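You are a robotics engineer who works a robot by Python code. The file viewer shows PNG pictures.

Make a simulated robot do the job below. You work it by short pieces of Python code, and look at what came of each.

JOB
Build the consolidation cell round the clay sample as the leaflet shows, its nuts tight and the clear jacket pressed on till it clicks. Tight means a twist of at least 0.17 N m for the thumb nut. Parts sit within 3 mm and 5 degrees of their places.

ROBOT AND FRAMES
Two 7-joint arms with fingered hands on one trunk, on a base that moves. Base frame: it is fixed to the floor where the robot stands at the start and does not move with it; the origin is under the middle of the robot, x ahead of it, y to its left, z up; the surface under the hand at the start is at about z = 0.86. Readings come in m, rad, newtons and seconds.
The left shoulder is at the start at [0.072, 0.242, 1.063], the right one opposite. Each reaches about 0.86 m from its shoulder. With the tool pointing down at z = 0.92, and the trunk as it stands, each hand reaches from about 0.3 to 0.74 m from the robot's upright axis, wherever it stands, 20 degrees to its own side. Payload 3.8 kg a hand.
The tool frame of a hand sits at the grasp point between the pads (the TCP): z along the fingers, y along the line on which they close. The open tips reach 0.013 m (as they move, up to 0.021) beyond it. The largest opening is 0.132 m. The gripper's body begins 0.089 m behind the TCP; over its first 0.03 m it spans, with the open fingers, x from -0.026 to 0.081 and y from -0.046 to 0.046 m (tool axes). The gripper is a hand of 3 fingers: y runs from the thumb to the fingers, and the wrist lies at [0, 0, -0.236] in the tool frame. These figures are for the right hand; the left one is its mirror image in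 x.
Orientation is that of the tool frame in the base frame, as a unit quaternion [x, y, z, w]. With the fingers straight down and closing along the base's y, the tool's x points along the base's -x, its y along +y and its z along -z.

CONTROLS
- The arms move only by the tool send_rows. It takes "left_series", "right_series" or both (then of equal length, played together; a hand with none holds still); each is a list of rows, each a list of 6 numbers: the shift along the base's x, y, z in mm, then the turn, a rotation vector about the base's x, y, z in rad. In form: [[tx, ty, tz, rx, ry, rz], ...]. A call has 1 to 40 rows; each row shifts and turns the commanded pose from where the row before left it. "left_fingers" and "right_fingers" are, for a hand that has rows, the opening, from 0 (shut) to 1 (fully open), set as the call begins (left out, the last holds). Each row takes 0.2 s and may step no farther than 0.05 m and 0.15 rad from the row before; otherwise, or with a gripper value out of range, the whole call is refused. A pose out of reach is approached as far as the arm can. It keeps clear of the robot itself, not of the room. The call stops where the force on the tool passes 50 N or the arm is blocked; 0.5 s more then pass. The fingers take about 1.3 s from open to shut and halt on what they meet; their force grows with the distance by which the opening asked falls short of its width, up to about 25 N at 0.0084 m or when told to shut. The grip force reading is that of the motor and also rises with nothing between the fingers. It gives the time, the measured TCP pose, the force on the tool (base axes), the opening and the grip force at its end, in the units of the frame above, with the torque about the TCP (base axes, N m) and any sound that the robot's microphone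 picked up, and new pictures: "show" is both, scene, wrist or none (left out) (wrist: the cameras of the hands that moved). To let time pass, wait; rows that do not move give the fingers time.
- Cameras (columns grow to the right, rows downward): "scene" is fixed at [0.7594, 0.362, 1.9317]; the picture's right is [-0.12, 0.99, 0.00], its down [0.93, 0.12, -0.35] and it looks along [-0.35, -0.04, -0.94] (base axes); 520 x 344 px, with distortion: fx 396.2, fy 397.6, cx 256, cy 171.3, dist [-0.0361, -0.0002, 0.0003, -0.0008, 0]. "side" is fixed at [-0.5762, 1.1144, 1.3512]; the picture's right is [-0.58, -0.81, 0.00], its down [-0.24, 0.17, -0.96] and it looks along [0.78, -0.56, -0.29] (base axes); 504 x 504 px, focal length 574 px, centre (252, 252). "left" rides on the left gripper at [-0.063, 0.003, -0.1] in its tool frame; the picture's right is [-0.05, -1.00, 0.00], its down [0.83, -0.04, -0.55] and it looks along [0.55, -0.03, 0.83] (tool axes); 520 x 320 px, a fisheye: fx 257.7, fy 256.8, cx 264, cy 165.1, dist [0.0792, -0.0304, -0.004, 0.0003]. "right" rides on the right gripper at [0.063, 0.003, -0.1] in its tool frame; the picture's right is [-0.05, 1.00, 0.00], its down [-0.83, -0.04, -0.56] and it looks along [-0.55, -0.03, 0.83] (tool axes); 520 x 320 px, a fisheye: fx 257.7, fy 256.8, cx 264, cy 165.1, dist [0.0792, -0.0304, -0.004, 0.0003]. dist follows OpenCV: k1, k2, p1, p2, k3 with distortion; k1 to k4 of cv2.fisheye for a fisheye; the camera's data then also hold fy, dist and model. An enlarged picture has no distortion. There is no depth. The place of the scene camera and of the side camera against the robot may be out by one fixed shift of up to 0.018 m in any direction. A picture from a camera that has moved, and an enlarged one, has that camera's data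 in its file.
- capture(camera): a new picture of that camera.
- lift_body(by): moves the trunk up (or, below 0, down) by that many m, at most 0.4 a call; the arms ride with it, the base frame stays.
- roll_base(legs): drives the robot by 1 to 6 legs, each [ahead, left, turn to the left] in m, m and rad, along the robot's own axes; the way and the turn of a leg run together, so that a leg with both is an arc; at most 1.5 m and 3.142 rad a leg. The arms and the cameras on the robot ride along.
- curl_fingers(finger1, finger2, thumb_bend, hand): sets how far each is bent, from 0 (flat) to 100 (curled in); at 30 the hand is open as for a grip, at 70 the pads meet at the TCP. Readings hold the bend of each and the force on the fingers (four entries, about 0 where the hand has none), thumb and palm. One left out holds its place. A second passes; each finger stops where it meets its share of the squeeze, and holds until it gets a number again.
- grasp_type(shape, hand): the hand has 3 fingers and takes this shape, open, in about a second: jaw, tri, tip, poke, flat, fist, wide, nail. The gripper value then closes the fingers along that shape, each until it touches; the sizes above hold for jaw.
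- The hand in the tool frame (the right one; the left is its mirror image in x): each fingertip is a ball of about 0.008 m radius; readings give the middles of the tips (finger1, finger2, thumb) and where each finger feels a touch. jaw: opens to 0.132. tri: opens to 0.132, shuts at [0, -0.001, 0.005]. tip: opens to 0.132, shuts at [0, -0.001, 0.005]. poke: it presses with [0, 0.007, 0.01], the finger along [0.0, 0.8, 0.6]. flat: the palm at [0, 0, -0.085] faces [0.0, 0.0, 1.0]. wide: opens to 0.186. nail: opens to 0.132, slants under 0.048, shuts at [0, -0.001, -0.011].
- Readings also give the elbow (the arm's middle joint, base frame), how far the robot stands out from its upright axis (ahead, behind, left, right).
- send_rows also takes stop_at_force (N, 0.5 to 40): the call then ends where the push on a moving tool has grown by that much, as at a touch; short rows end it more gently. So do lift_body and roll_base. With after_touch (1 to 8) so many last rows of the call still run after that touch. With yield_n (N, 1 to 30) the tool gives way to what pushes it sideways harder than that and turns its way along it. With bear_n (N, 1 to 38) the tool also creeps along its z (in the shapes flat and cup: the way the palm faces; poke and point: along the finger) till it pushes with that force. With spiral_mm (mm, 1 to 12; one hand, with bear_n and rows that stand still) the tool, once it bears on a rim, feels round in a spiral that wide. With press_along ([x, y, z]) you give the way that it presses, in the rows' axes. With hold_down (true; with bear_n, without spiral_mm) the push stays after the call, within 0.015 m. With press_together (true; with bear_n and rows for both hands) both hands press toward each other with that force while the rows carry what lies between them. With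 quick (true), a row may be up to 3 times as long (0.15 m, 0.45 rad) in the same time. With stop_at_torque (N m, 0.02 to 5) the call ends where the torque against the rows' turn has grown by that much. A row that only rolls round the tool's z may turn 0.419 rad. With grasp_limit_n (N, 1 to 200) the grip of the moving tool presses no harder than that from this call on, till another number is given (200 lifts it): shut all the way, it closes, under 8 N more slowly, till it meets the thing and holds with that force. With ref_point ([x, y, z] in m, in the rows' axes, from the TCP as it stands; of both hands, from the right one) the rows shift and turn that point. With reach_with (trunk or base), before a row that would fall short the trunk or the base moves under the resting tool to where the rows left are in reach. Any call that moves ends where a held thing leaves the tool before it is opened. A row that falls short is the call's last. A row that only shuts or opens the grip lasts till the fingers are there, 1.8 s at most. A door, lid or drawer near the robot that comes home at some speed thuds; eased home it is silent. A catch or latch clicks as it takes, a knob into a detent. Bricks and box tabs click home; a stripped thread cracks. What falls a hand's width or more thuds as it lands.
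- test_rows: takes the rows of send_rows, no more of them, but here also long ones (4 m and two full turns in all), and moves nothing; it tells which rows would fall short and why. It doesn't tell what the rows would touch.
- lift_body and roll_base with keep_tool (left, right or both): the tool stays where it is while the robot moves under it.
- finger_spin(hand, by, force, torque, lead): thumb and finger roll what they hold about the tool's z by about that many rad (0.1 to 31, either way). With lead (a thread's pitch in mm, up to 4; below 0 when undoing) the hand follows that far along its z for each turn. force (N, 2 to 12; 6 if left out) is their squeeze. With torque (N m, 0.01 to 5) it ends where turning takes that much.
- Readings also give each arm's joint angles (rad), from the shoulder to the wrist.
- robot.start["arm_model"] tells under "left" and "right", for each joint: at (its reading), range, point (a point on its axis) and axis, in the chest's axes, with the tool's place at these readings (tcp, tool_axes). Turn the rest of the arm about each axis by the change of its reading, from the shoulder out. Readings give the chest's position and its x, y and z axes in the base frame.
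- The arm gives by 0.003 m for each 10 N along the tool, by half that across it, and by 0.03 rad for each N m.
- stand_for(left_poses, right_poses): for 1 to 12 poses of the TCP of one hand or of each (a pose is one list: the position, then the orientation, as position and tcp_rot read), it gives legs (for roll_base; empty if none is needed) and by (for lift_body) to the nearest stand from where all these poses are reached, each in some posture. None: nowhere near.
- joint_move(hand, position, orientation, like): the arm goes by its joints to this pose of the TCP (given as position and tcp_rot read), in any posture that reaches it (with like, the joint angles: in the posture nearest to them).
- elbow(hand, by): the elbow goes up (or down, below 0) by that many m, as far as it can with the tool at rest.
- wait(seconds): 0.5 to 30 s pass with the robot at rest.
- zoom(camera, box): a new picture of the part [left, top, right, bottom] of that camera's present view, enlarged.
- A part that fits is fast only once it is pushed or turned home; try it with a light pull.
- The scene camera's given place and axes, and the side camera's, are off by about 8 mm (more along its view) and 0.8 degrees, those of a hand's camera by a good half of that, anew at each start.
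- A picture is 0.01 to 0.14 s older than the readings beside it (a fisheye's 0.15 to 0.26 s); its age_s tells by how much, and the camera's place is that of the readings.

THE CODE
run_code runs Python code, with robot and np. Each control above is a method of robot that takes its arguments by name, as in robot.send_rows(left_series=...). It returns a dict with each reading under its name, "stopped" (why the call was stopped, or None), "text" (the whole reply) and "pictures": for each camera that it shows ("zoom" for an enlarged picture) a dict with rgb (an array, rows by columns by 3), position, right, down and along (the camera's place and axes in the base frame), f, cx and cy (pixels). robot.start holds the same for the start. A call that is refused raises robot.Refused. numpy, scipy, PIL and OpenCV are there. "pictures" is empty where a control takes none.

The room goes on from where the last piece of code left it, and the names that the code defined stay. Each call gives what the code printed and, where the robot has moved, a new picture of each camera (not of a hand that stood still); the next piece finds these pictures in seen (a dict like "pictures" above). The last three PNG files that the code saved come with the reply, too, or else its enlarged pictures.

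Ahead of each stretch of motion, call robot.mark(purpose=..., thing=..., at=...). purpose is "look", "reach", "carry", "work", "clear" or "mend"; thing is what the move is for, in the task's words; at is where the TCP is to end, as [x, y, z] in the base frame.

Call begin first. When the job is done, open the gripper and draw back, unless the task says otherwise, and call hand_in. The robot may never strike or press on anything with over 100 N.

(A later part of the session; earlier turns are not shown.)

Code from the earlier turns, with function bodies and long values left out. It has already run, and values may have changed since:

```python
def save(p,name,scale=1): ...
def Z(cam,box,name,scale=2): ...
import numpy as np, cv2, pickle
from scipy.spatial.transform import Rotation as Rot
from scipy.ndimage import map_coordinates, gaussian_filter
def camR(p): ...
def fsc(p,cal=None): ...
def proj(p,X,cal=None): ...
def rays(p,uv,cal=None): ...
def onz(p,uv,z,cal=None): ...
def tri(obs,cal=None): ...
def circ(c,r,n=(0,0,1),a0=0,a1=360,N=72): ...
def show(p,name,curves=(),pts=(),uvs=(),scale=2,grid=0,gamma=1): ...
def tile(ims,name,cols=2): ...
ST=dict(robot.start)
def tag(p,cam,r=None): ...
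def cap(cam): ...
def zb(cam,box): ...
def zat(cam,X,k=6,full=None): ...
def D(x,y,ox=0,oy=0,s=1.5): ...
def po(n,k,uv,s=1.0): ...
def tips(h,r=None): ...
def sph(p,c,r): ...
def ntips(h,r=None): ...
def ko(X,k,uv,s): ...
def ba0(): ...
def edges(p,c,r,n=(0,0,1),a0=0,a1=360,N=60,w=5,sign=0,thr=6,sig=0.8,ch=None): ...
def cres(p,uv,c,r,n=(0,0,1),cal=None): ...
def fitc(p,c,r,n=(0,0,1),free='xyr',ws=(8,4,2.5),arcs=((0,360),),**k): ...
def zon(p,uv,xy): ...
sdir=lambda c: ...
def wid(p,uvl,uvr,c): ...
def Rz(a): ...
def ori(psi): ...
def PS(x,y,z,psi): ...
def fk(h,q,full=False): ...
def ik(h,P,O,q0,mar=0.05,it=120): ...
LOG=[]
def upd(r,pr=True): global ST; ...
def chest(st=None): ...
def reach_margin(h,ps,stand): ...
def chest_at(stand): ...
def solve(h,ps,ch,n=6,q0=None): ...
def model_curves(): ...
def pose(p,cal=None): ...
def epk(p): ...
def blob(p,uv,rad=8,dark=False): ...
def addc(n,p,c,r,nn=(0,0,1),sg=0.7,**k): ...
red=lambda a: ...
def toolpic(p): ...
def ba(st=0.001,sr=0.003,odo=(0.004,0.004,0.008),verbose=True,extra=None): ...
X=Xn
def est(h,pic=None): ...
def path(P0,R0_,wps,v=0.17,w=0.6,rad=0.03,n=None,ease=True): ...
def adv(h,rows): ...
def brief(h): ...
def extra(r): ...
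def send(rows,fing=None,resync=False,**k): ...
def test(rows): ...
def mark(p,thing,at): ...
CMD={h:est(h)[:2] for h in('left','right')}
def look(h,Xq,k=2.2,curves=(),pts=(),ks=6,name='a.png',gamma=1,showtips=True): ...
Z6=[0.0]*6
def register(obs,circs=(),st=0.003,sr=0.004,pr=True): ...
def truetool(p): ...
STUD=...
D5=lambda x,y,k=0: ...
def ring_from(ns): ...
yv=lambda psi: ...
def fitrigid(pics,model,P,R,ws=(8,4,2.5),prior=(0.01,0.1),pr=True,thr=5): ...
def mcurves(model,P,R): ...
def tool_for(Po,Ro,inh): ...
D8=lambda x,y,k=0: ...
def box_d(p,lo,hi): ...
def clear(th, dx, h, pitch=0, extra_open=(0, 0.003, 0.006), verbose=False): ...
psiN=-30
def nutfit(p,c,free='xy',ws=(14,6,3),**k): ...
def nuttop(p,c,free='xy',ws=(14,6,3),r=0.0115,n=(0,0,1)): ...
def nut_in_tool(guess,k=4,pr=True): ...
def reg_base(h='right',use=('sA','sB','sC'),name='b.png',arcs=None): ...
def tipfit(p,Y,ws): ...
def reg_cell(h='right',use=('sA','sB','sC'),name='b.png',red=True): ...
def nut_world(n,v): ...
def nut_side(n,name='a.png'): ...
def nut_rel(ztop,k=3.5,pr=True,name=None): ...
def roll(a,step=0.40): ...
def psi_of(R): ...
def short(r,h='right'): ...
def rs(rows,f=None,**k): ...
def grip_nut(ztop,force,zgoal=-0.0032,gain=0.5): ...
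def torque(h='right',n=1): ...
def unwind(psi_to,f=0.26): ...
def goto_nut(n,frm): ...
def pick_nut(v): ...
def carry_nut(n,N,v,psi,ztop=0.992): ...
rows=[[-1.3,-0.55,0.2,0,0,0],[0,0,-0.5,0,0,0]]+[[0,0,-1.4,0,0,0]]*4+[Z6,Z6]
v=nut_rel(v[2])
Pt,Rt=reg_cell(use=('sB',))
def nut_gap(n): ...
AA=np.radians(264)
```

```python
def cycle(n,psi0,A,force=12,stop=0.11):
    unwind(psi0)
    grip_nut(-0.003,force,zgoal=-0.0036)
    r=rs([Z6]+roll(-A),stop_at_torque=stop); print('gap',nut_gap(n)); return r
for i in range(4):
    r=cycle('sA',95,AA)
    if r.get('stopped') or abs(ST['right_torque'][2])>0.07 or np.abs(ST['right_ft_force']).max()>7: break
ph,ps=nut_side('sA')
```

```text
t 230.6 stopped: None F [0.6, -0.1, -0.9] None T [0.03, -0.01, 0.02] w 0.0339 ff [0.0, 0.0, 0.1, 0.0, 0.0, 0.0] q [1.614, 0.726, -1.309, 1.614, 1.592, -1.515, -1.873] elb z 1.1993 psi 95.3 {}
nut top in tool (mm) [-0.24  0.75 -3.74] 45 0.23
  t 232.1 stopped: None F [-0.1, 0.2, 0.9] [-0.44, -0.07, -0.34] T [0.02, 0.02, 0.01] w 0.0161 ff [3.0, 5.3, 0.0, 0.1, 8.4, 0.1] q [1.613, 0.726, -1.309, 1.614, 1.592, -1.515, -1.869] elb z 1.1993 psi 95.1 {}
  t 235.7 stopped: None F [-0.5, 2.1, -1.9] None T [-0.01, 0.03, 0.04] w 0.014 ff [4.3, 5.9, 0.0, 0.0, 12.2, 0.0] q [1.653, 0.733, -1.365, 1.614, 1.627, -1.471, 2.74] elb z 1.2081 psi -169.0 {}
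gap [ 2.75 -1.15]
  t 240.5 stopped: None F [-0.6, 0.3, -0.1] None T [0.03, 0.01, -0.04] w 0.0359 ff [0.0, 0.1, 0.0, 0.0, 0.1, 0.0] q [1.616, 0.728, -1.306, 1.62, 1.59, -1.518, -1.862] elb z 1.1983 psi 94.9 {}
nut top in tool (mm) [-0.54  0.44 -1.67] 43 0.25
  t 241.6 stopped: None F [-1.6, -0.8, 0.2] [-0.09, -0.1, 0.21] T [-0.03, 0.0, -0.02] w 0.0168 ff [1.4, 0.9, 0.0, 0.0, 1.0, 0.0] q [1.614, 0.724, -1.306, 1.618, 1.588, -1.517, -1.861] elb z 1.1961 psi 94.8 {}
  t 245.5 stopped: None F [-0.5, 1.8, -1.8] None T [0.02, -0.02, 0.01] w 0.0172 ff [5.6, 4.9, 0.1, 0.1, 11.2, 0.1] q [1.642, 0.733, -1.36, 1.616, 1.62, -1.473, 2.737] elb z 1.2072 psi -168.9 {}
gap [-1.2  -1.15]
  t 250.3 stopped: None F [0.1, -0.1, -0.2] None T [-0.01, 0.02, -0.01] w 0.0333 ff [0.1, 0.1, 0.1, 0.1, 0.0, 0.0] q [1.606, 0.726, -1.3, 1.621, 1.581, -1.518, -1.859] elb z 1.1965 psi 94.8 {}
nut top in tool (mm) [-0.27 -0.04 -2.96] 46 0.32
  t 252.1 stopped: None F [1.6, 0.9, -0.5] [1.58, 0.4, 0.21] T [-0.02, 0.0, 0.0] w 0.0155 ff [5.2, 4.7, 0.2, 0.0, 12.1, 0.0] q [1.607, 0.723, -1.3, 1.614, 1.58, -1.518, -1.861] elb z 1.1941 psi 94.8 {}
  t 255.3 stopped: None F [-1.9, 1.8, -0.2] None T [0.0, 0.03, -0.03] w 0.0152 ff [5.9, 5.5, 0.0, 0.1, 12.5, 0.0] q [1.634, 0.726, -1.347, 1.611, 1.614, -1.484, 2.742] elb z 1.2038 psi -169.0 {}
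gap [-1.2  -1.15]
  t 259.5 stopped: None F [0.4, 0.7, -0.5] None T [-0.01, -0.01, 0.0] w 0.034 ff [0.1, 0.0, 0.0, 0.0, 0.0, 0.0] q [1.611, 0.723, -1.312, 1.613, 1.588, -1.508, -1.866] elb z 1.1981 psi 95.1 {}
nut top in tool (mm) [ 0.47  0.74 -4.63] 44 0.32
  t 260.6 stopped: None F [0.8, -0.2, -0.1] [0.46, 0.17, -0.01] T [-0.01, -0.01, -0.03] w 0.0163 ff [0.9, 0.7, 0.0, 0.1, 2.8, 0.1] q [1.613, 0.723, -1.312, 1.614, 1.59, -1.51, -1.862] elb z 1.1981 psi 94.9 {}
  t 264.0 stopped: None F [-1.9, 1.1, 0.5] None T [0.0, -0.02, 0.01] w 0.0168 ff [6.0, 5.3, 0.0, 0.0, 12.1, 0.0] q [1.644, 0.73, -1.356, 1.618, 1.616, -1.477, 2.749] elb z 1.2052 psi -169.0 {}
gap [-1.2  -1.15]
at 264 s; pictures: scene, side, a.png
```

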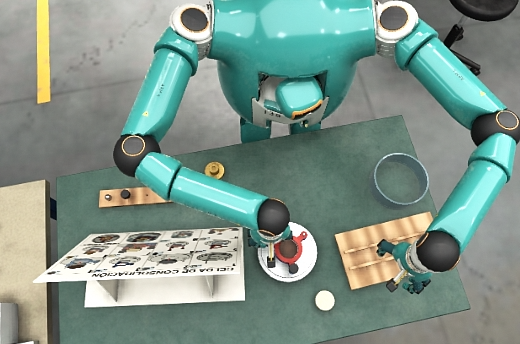

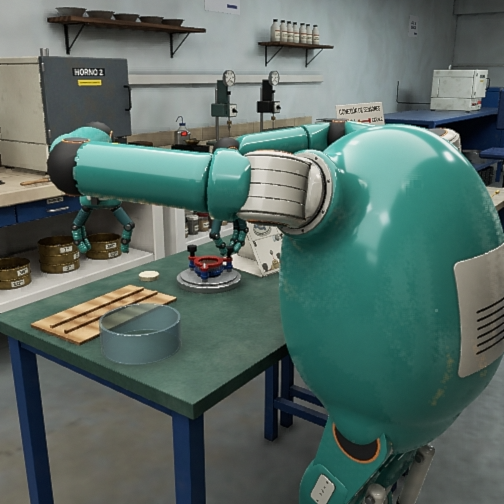

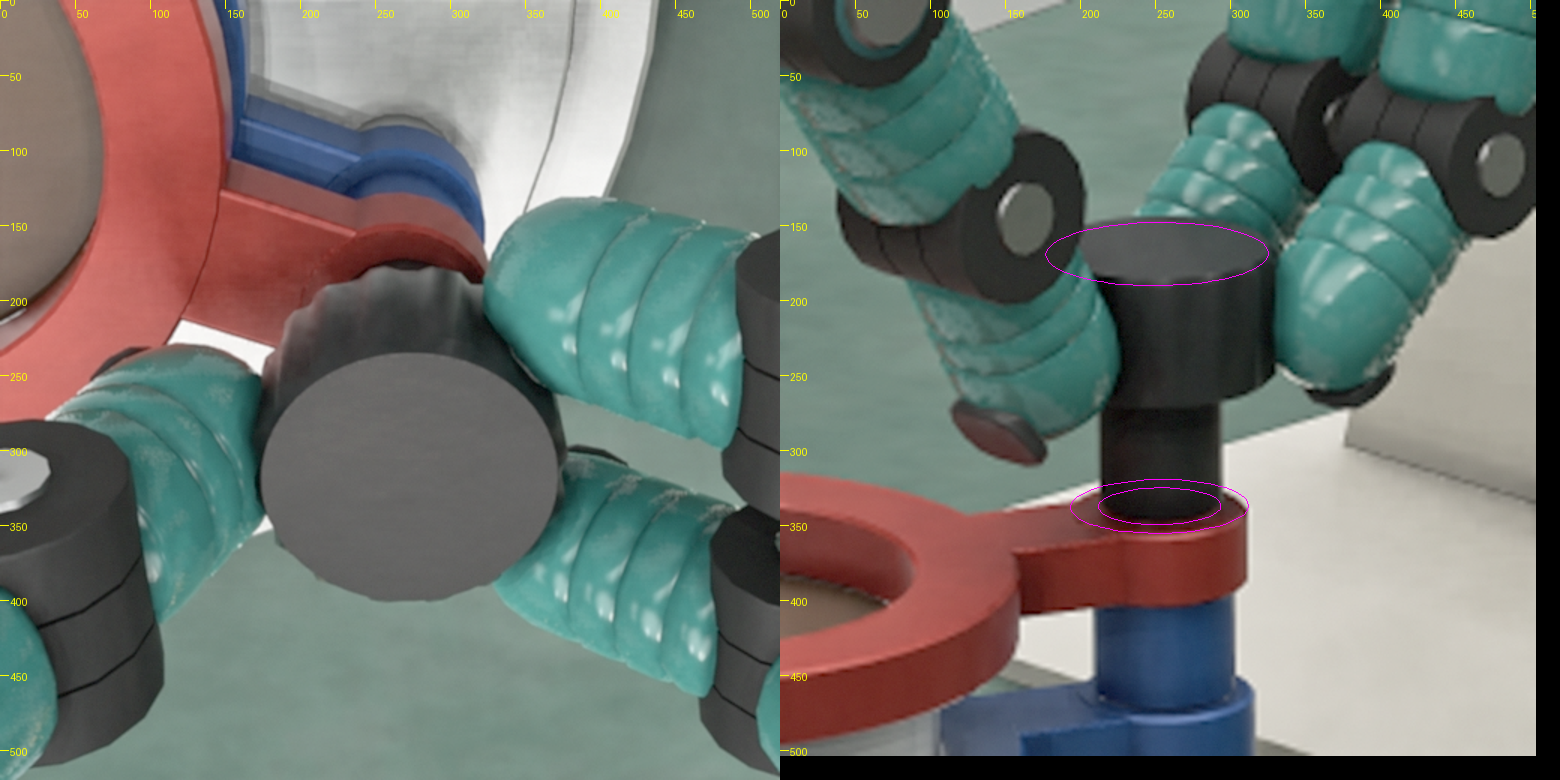

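```python
import inspect
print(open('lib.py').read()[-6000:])
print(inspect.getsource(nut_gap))
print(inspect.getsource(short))
print(CMD['right'][0],psi_of(CMD['right'][1]),ST['right_position'],ST['right_torque'],ST['right_ft_force'])
ph,ps=nut_side('sA')
```

```text
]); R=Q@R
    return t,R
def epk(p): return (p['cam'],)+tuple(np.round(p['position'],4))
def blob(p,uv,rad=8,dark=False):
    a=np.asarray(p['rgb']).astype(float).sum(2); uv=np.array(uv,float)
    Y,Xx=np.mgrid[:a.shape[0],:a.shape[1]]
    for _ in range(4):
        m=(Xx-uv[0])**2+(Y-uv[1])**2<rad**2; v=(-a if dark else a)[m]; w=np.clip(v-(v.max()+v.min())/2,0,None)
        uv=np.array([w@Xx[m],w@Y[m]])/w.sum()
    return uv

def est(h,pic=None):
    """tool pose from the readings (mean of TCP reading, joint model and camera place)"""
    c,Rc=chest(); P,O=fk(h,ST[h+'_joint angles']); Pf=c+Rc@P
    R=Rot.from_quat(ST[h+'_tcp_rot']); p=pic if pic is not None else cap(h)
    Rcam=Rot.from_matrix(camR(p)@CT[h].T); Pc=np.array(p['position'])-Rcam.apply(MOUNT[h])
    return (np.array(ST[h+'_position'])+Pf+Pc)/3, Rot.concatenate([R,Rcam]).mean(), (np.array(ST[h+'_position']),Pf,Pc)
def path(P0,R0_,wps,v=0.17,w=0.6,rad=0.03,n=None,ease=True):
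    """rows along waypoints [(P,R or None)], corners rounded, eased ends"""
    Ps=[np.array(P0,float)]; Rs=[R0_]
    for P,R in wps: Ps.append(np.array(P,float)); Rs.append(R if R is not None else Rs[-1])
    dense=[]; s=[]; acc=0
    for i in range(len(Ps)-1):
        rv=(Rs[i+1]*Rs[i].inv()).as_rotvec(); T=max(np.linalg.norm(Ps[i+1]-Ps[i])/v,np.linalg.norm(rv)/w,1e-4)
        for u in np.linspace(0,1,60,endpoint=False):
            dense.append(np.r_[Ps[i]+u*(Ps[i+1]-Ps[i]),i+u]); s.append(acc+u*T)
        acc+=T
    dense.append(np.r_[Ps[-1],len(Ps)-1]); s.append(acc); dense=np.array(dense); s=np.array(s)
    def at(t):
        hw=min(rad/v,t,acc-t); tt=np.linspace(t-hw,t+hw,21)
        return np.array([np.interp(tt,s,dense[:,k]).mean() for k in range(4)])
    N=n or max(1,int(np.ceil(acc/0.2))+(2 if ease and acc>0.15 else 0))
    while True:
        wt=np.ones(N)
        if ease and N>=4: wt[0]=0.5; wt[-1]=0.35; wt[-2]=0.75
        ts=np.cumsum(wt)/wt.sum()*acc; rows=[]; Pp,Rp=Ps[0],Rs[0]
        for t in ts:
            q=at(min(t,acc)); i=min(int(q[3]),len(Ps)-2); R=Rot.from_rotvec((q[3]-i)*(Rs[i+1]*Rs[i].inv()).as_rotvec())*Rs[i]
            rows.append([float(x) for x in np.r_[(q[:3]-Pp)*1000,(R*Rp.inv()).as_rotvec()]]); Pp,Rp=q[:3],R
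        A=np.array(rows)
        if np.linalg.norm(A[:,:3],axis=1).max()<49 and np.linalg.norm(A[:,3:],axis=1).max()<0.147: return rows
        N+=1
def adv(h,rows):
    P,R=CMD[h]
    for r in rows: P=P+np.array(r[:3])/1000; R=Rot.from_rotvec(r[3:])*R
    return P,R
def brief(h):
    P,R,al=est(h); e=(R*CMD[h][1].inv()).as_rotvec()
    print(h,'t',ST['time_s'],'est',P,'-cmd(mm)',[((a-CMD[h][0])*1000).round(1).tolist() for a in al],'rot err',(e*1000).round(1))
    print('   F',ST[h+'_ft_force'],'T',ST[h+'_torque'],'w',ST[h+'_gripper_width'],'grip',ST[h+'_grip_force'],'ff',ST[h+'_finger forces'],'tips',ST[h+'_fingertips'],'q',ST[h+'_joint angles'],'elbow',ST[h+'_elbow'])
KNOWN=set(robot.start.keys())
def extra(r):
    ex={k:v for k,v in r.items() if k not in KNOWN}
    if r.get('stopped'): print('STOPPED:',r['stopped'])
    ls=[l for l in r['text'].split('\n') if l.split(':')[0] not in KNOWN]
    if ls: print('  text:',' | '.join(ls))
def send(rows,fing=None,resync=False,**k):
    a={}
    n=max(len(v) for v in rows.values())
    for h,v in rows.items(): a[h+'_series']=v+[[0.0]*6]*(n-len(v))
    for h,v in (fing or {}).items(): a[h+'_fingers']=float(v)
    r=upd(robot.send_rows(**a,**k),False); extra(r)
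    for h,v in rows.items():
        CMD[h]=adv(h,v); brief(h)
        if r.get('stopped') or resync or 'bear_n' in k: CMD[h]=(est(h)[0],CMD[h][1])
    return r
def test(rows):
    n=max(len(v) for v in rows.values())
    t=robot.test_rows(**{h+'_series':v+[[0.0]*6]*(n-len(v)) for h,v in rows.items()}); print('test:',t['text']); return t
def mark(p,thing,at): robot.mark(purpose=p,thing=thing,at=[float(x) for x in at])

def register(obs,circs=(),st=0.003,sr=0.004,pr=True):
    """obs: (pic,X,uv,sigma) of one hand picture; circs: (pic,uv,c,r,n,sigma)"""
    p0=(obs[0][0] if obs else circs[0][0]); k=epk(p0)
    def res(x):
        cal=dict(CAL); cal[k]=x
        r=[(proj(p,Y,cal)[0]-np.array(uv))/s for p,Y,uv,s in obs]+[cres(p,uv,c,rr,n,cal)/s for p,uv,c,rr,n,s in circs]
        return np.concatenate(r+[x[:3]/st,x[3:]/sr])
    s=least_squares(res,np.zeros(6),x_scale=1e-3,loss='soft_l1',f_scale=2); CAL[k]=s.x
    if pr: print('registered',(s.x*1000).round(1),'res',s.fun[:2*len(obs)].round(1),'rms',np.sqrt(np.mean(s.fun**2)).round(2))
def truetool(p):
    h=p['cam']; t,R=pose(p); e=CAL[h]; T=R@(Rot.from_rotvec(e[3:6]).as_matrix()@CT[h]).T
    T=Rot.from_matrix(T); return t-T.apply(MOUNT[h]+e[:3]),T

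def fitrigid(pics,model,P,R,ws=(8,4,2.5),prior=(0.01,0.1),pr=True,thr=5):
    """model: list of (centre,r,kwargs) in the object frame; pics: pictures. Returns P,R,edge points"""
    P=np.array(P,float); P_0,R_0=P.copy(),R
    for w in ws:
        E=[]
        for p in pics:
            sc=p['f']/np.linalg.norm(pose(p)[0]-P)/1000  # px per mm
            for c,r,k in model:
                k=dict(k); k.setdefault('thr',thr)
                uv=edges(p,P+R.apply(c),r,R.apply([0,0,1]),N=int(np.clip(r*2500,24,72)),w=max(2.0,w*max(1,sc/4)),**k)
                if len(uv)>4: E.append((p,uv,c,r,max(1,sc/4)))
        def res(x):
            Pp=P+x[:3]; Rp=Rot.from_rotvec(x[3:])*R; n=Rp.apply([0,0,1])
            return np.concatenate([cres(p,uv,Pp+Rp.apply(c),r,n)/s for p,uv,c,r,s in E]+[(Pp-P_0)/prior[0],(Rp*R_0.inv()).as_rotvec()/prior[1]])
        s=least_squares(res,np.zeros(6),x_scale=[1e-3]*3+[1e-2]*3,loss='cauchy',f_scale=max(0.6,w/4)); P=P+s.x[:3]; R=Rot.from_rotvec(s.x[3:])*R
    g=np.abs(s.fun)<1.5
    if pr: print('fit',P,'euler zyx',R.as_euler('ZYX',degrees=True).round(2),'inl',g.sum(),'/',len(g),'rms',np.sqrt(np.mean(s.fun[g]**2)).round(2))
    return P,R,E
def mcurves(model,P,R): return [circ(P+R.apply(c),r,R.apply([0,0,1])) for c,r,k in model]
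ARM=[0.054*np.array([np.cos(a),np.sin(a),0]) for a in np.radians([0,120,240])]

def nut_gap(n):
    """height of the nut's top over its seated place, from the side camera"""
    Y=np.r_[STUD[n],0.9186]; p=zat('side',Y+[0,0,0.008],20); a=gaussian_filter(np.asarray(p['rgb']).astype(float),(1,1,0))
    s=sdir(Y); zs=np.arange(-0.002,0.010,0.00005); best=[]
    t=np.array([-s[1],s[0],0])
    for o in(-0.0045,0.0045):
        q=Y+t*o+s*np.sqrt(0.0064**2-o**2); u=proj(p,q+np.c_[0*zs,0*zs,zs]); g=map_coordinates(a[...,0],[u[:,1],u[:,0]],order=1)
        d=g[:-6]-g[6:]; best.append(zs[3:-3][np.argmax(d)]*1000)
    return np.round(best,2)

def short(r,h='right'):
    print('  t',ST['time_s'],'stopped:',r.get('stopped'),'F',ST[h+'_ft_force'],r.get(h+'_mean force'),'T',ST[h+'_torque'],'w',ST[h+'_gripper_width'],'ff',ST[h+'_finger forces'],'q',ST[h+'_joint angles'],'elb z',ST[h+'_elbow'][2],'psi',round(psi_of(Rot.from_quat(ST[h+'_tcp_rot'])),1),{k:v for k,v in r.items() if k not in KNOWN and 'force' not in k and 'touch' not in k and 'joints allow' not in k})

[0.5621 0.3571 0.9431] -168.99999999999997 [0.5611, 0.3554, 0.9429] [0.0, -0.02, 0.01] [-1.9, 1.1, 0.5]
at 264 s; pictures: a.png
```

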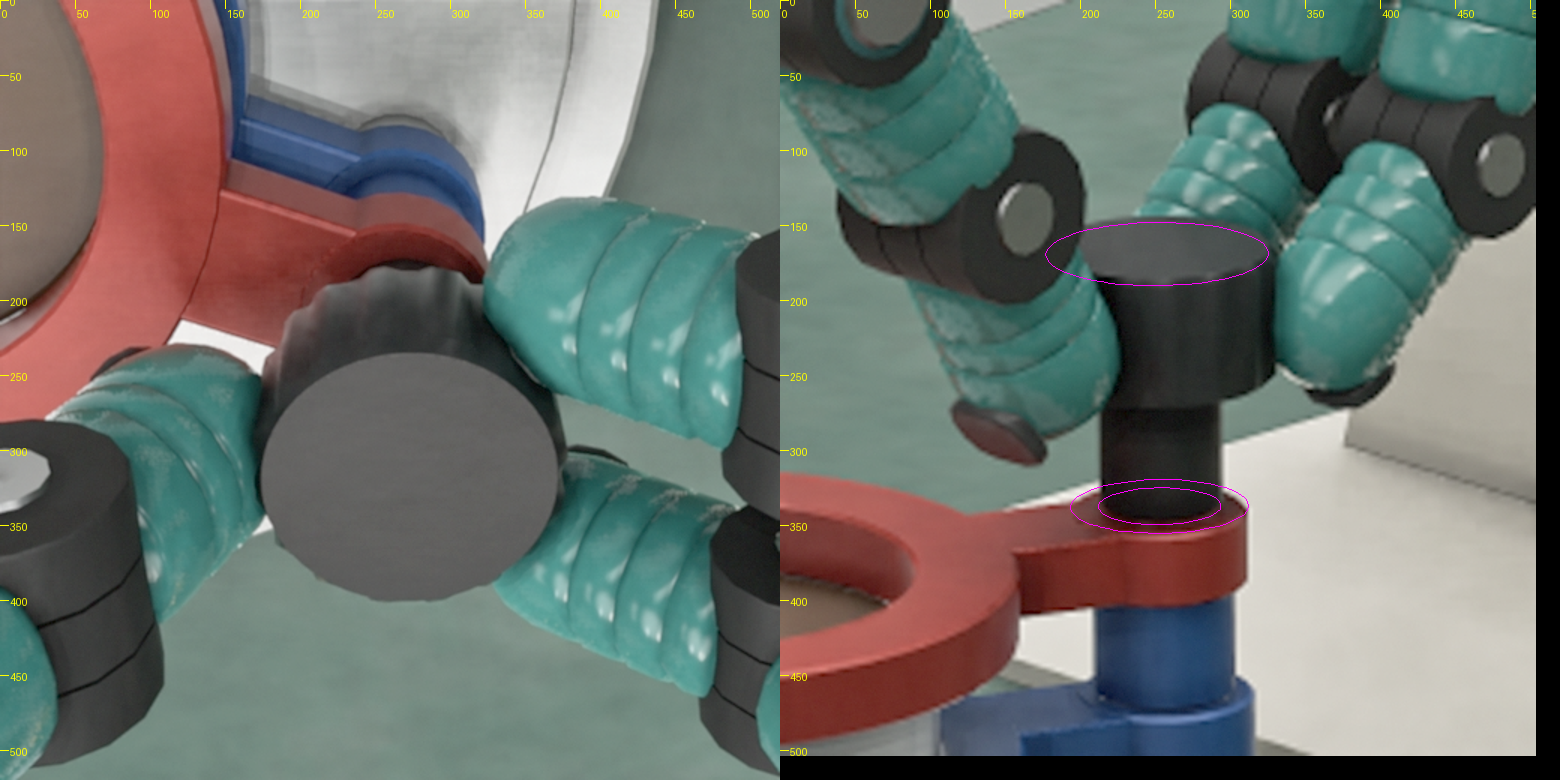

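```python
mark('work','thumb nut',CMD['right'][0])
unwind(97)
grip_nut(-0.003,22,zgoal=-0.003,gain=0.7)
rows=[Z6]+roll(-2.7)[:-1]; done=-sum(r[5] for r in rows); rest=np.radians(97+172)-done; n=int(np.ceil(rest/0.09))
rows+=[[0,0,0,0,0,-rest/n]]*n
r=rs(rows,stop_at_torque=0.22)
ph,ps=nut_side('sA')
```

```text
t 268.2 stopped: None F [-0.3, 0.4, 0.7] None T [-0.01, -0.01, -0.01] w 0.0336 ff [0.0, 0.1, 0.0, 0.0, 0.0, 0.1] q [1.602, 0.721, -1.297, 1.613, 1.581, -1.522, -1.904] elb z 1.196 psi 97.2 {}
nut top in tool (mm) [ 0.83 -0.12 -2.46] 41 0.19
  t 269.6 stopped: None F [2.5, 0.1, 0.4] [1.46, 0.09, 0.21] T [0.02, 0.02, 0.02] w 0.0161 ff [8.3, 10.3, 0.0, 0.0, 20.7, 0.0] q [1.599, 0.723, -1.299, 1.613, 1.58, -1.518, -1.901] elb z 1.1937 psi 97.0 {}
  t 277.4 stopped: stopped in row 27 (right hand): the torque grew by the amount asked; the commanded pose is now the measured one F [-0.3, 0.9, 0.0] None T [0.03, 0.02, 0.13] w 0.0162 ff [12.6, 10.8, 0.0, 0.0, 20.7, 0.0] q [1.625, 0.723, -1.333, 1.614, 1.599, -1.492, 2.217] elb z 1.2003 psi -138.7 {'stopped in row 27 (right hand)': 'the torque grew by the amount asked; the commanded pose is now the measured one'}
at 277 s; pictures: scene, right, side, a.png
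```

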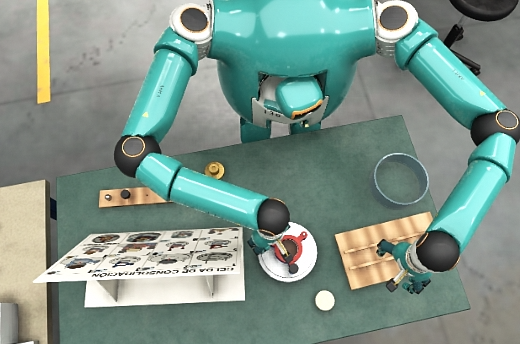

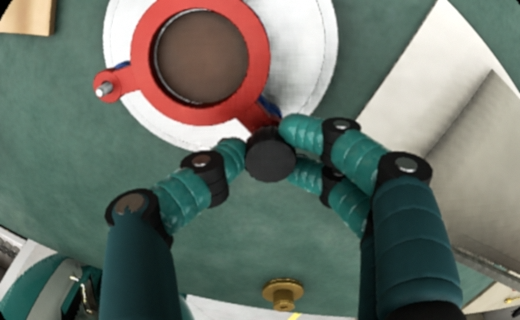

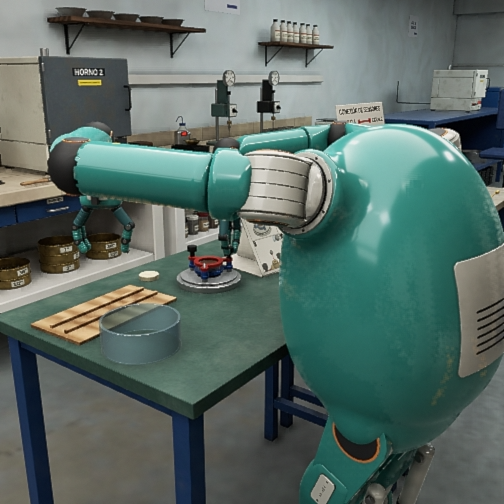

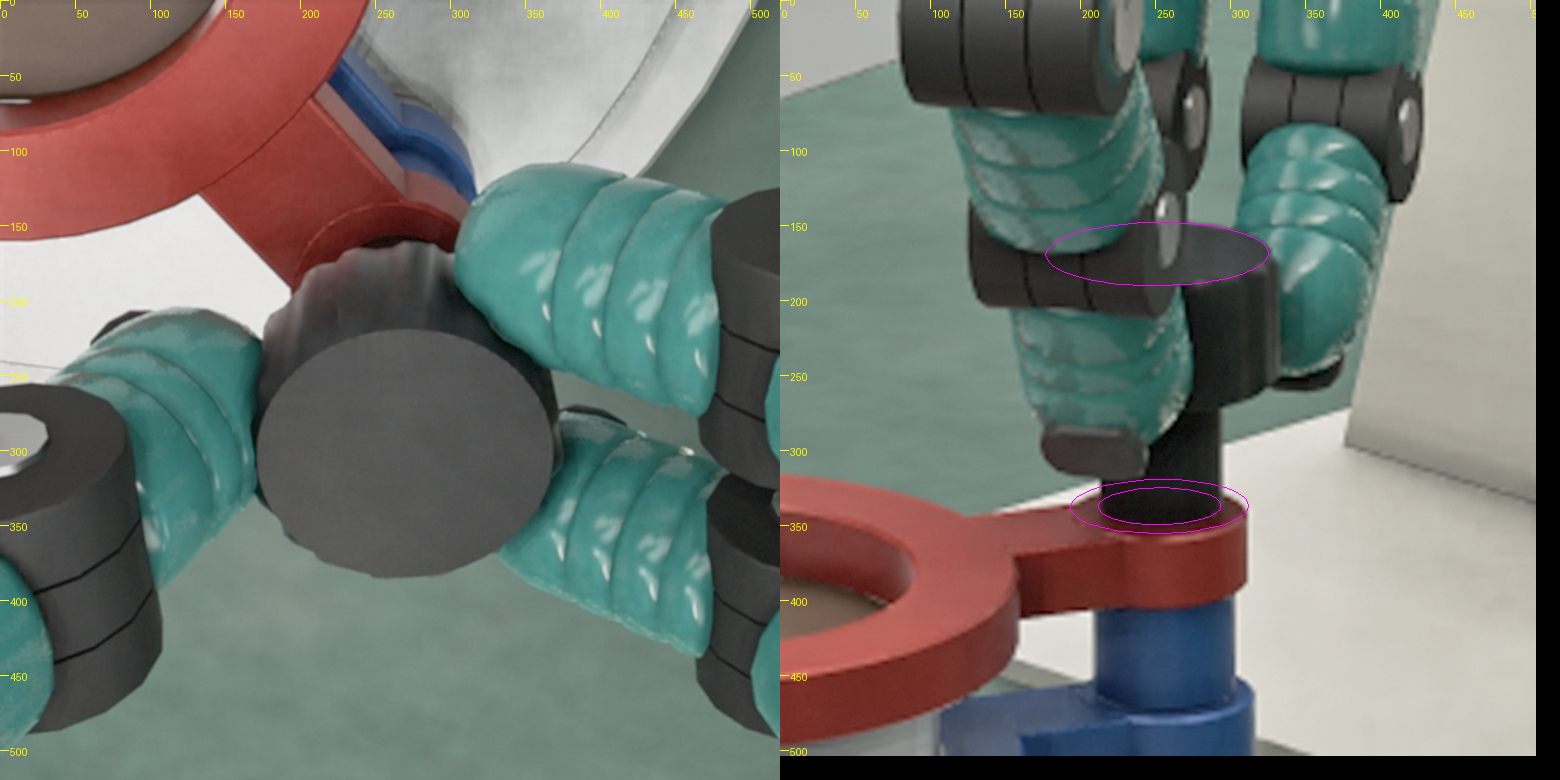

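```python
r=rs([[0,0,0,0,0,-0.06]]*5+[Z6],stop_at_torque=0.15)
print([ (l.get('time_s'),l.get('right_torque')) for l in LOG[-3:]])
```

```text
t 279.3 stopped: stopped in row 5 (right hand): the torque grew by the amount asked; the commanded pose is now the measured one F [1.2, 0.2, 1.2] None T [-0.05, -0.02, 0.21] w 0.0162 ff [14.3, 10.0, 0.0, 0.0, 20.4, 0.1] q [1.621, 0.721, -1.33, 1.613, 1.595, -1.497, 2.442] elb z 1.1986 psi -151.6 {'stopped in row 5 (right hand)': 'the torque grew by the amount asked; the commanded pose is now the measured one'}
[(269.6, [0.02, 0.02, 0.02]), (277.4, [0.03, 0.02, 0.13]), (279.3, [-0.05, -0.02, 0.21])]
at 279 s; pictures: scene, right, side
```

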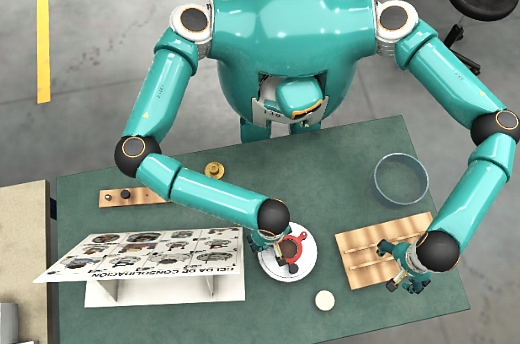

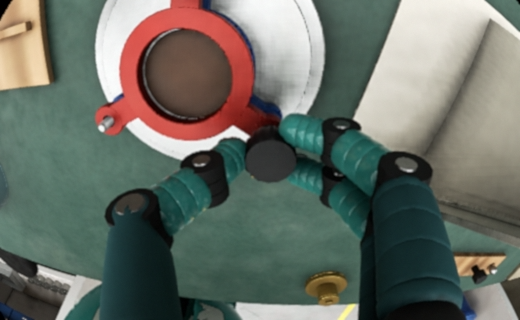

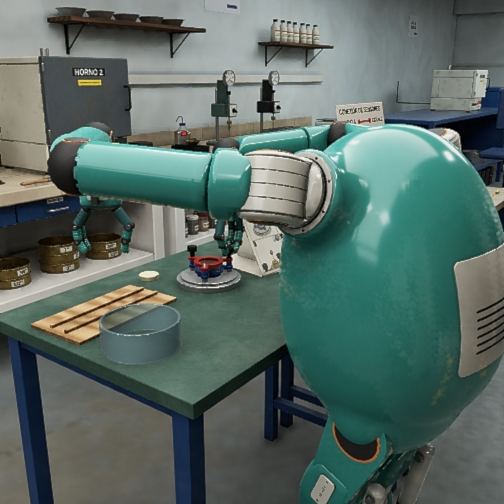

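```python
r=robot.capture(camera='right'); print(r.keys())
for l in LOG:
    if 'right_torque' in l and l.get('time_s',0)>170 and abs(l['right_torque'][2])>0.06: print(l['time_s'],l['right_torque'],l.get('stopped') and l['stopped'][:30], round(psi_of(Rot.from_quat(l['right_tcp_rot'])),1))
print(psiN, CMD['right'])
```

```text
dict_keys(['stopped', 'text', 'taken', 'pictures'])
191.6 [-0.02, 0.06, 0.07] None -169.3
194.0 [-0.02, 0.01, 0.1] None 170.5
203.0 [0.03, 0.0, 0.17] stopped in row 10 (right hand) 4.1
203.5 [0.0, -0.01, 0.19] None 4.1
205.5 [0.06, 0.03, 0.25] None -9.6
206.0 [0.01, -0.01, 0.26] None -9.6
206.5 [0.0, 0.01, 0.28] None -9.6
277.4 [0.03, 0.02, 0.13] stopped in row 27 (right hand) -138.7
279.3 [-0.05, -0.02, 0.21] stopped in row 5 (right hand): -151.6
-30 (array([0.5623, 0.3567, 0.9426]), Rotation.from_matrix(array([[ 0.8796,  0.4757,  0.    ],
                            [ 0.4757, -0.8796,  0.    ],
                            [ 0.    ,  0.    , -1.    ]])))
at 279 s; pictures: none, as the robot has not moved
```

```python
r=rs([[0,0,0,0,0,-0.055]]*3+[Z6],stop_at_torque=0.14)
ph,ps=nut_side('sA')
```

```text
t 281.0 stopped: None F [0.9, 0.3, -0.6] None T [-0.02, -0.03, 0.37] w 0.0162 ff [15.6, 10.1, 0.0, 0.0, 21.0, 0.0] q [1.62, 0.719, -1.326, 1.611, 1.593, -1.501, 2.599] elb z 1.1983 psi -160.5 {}
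at 281 s; pictures: scene, right, side, a.png
```

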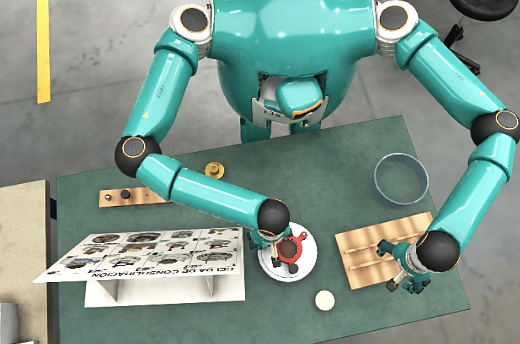

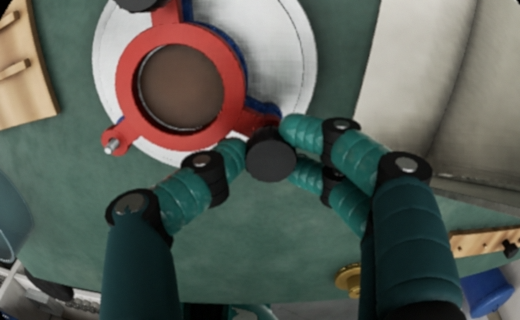

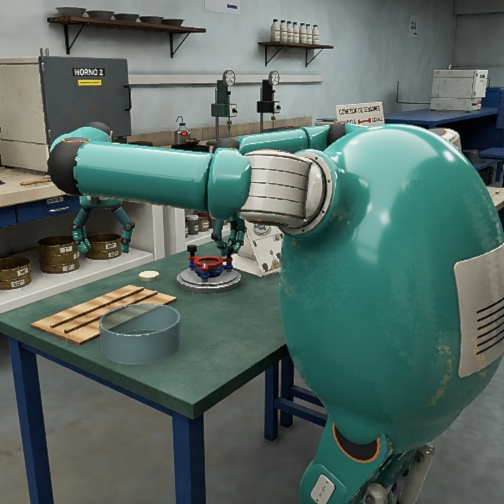

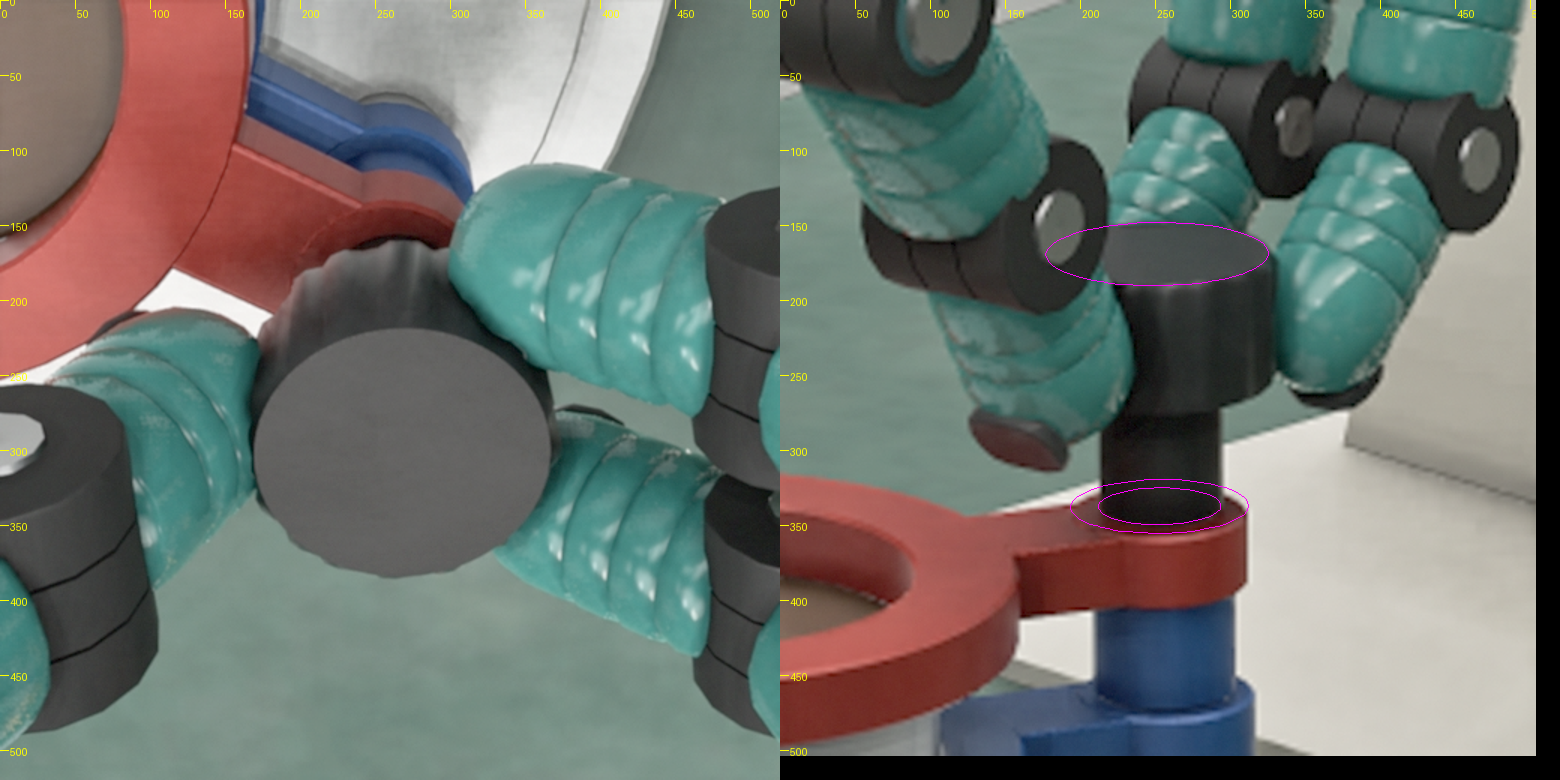

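```python
print(r['text'][-600:])
p=zat('scene',X['n3']+[0,-0.02,-0.01],6)
show(p,'a.png',curves=[circ(X['n3'],0.01155),circ(X['ball'],0.008)] if 'ball' in X else [circ(X['n3'],0.01155)],scale=1.5)
print(X)
```

```text
.0134, 0.0035], [-0.0122, 0.0152, 0.0051], [-0.0001, -0.0164, 0.0039]]
right_touch: [[0.008, 0.0102, 0.0037], [-0.0087, 0.0116, 0.0053], [-0.0003, -0.0113, 0.0033]]
right_joint angles: [1.62, 0.719, -1.326, 1.611, 1.593, -1.501, 2.599]
right_elbow: [0.4735, 0.0741, 1.1983]
right joints allow a turn about the tool's z of: [0.349, -5.585]
trunk travel left (down, up): [-0.476, 0.006]
robot x, y, heading: [0.0894, 0.3511, 0.148]
stands out: [0.619, 0.28, 0.473, 0.394]
chest position: [0.0771, 0.3483, 1.1785]
chest axes: [[0.9786, 0.1408, -0.1502], [-0.1424, 0.9898, 0.0], [0.1487, 0.0214, 0.9887]]
{'b1': array([0.5013, 0.6973, 0.8958]), 'b2': array([0.519 , 0.7896, 0.8957]), 'b3': array([0.5893, 0.728 , 0.8958]), 'ball': array([ 0.4852, -0.1088,  0.8804]), 'cap': array([0.367 , 0.1772, 0.891 ]), 'n1': array([0.4529, 0.0527, 0.8988]), 'n2': array([ 0.4636, -0.0011,  0.8988]), 'n3': array([ 0.4746, -0.0554,  0.8988]), 'nb1': array([0.4229, 0.0751, 0.8705]), 'nb2': array([0.4714, 0.0846, 0.8705]), 'nb3': array([ 0.4667, -0.1406,  0.8706]), 'pale': array([0.6859, 0.5176, 0.8713]), 'r1': array([0.5417, 0.6116, 0.8937]), 'r2': array([0.5995, 0.6834, 0.8784]), 'r3': array([0.6322, 0.5957, 0.8778]), 'sA': array([0.5614, 0.3558, 0.9276]), 'sB': array([0.5325, 0.4446, 0.9275]), 'sC': array([0.6239, 0.4251, 0.9276]), 'sample': array([0.38  , 0.5296, 0.8804]), 'stone': array([0.3862, 0.3571, 0.8717])}
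at 281 s; pictures: a.png
```

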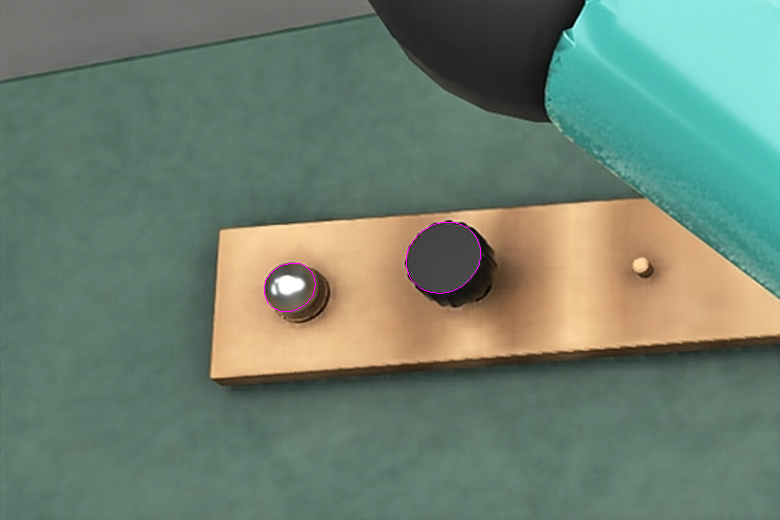

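```python
N=X['n3']; G=np.r_[(N-0.0005*yv(psiN))[:2],0.8962]
mark('clear','thumb nut',CMD['right'][0]+[0,0,0.04])
rs([Z6],0.26)
P=np.r_[STUD['sA'],0.9432]; CMD['right']=(P,CMD['right'][1])
rows=path(*CMD['right'],[([P[0],P[1],0.975],None),([P[0]-0.015,P[1]-0.005,0.995],ori(-145)),([0.49,0.30,0.995],ori(-112)),([G[0]-0.004,G[1]+0.03,0.975],ori(psiN)),(G+[0,0,0.035],None),(G+[0,0,0.018],None)],v=0.19,rad=0.02,w=0.7)+[Z6,Z6]
t=test(dict(right=rows)); assert 'every row' in t['text']
mark('reach','thumb nut',G); r=send(dict(right=rows)); GN=G
v=nut_rel(0.0153,name='a.png')
```

```text
t 282.2 stopped: None F [-0.1, -0.9, 0.1] [0.7, 0.09, 0.28] T [0.02, -0.02, 0.05] w 0.0342 ff [0.0, 0.1, 0.1, 0.1, 0.0, 0.1] q [1.62, 0.721, -1.326, 1.613, 1.592, -1.499, 2.613] elb z 1.1986 psi -161.5 {}
test: every row is in reach
right fingertips at the last pose, as now bent (base frame): [[0.477, -0.027, 0.908], [0.498, -0.04, 0.908], [0.462, -0.078, 0.909]]
  text: left_mean force: [0.07, 0.61, 0.09] | right_mean force: [-0.25, -0.24, -0.16] | right joints allow a turn about the tool's z of: [3.316, -2.443]
right t 287.2 est [ 0.4746 -0.0549  0.9129] -cmd(mm) [[-0.5, 0.9, -1.1], [0.8, 0.6, -1.9], [0.4, 1.3, -0.9]] rot err [-1.4 -4.  -4.2]
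   F [0.6, 0.8, -0.7] T [0.01, 0.03, 0.01] w 0.0343 grip 0.0 ff [0.0, 0.0, 0.0, 0.0, 0.1, 0.0] tips [[0.0122, 0.0248, 0.005], [-0.0123, 0.0249, 0.0045], [-0.0002, -0.0268, 0.0041]] q [1.058, 1.873, -1.243, 2.063, 1.689, -1.14, -0.443] elbow [0.232, -0.1832, 1.2722]
nut top in tool (mm) [-1.29 -0.08 15.29] 43 0.3
at 287 s; pictures: scene, right, side, a.png
```

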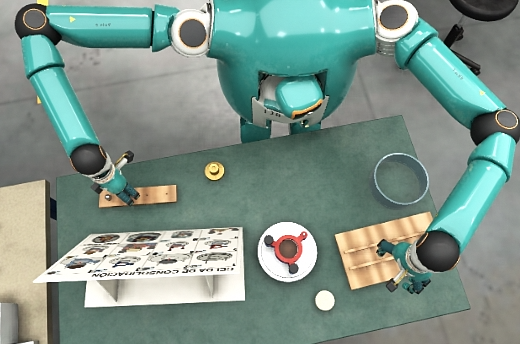

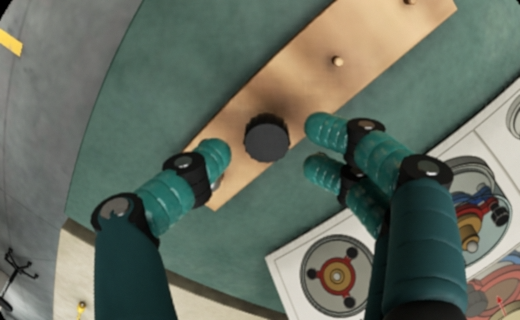

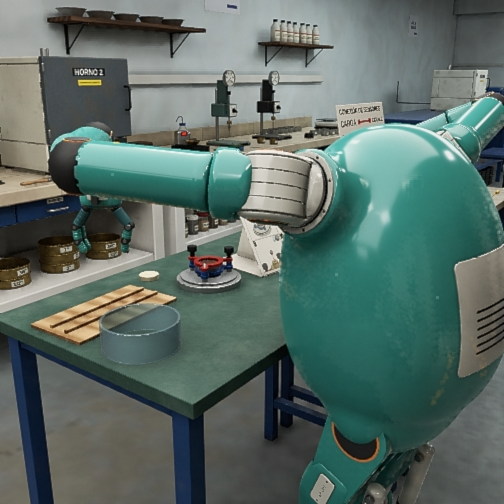

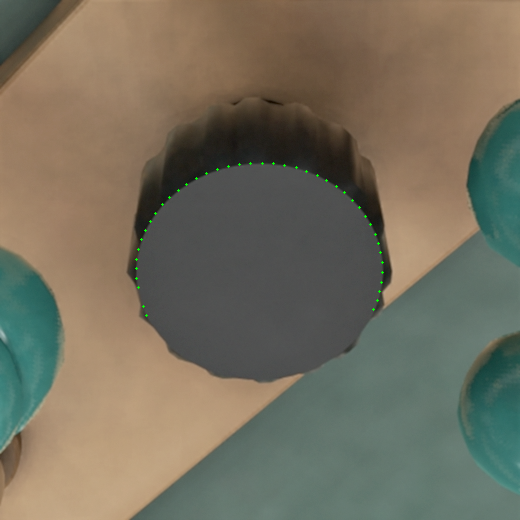

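```python
v=pick_nut(v)
print(v)
```

```text
text: right joints allow a turn about the tool's z of: [3.316, -2.443]
right t 288.3 est [ 0.4758 -0.0564  0.8946] -cmd(mm) [[-0.5, -0.1, -1.1], [1.0, 0.1, -2.0], [1.3, 1.8, -1.4]] rot err [-1.3 -4.2 -3.6]
   F [-0.7, 0.0, 0.3] T [0.03, 0.0, -0.04] w 0.0343 grip 0.1 ff [0.0, 0.1, 0.0, 0.0, 0.1, 0.0] tips [[0.0122, 0.0248, 0.005], [-0.0123, 0.0249, 0.0045], [-0.0002, -0.0268, 0.0041]] q [1.028, 1.845, -1.258, 2.047, 1.656, -1.105, -0.435] elbow [0.2371, -0.1847, 1.2637]
  t 289.9 stopped: None F [-0.4, -0.4, -0.2] [0.06, -0.02, 0.1] T [0.01, 0.02, -0.02] w 0.0163 ff [2.0, 2.9, 0.1, 0.0, 5.5, 0.0] q [1.03, 1.847, -1.258, 2.047, 1.656, -1.105, -0.435] elb z 1.2634 psi -30.3 {}
nut top in tool (mm) [ 0.21  2.06 -3.29] 40 0.68
[ 0.0002  0.0021 -0.0033]
at 290 s; pictures: scene, right, side, 625_zoom.png
```

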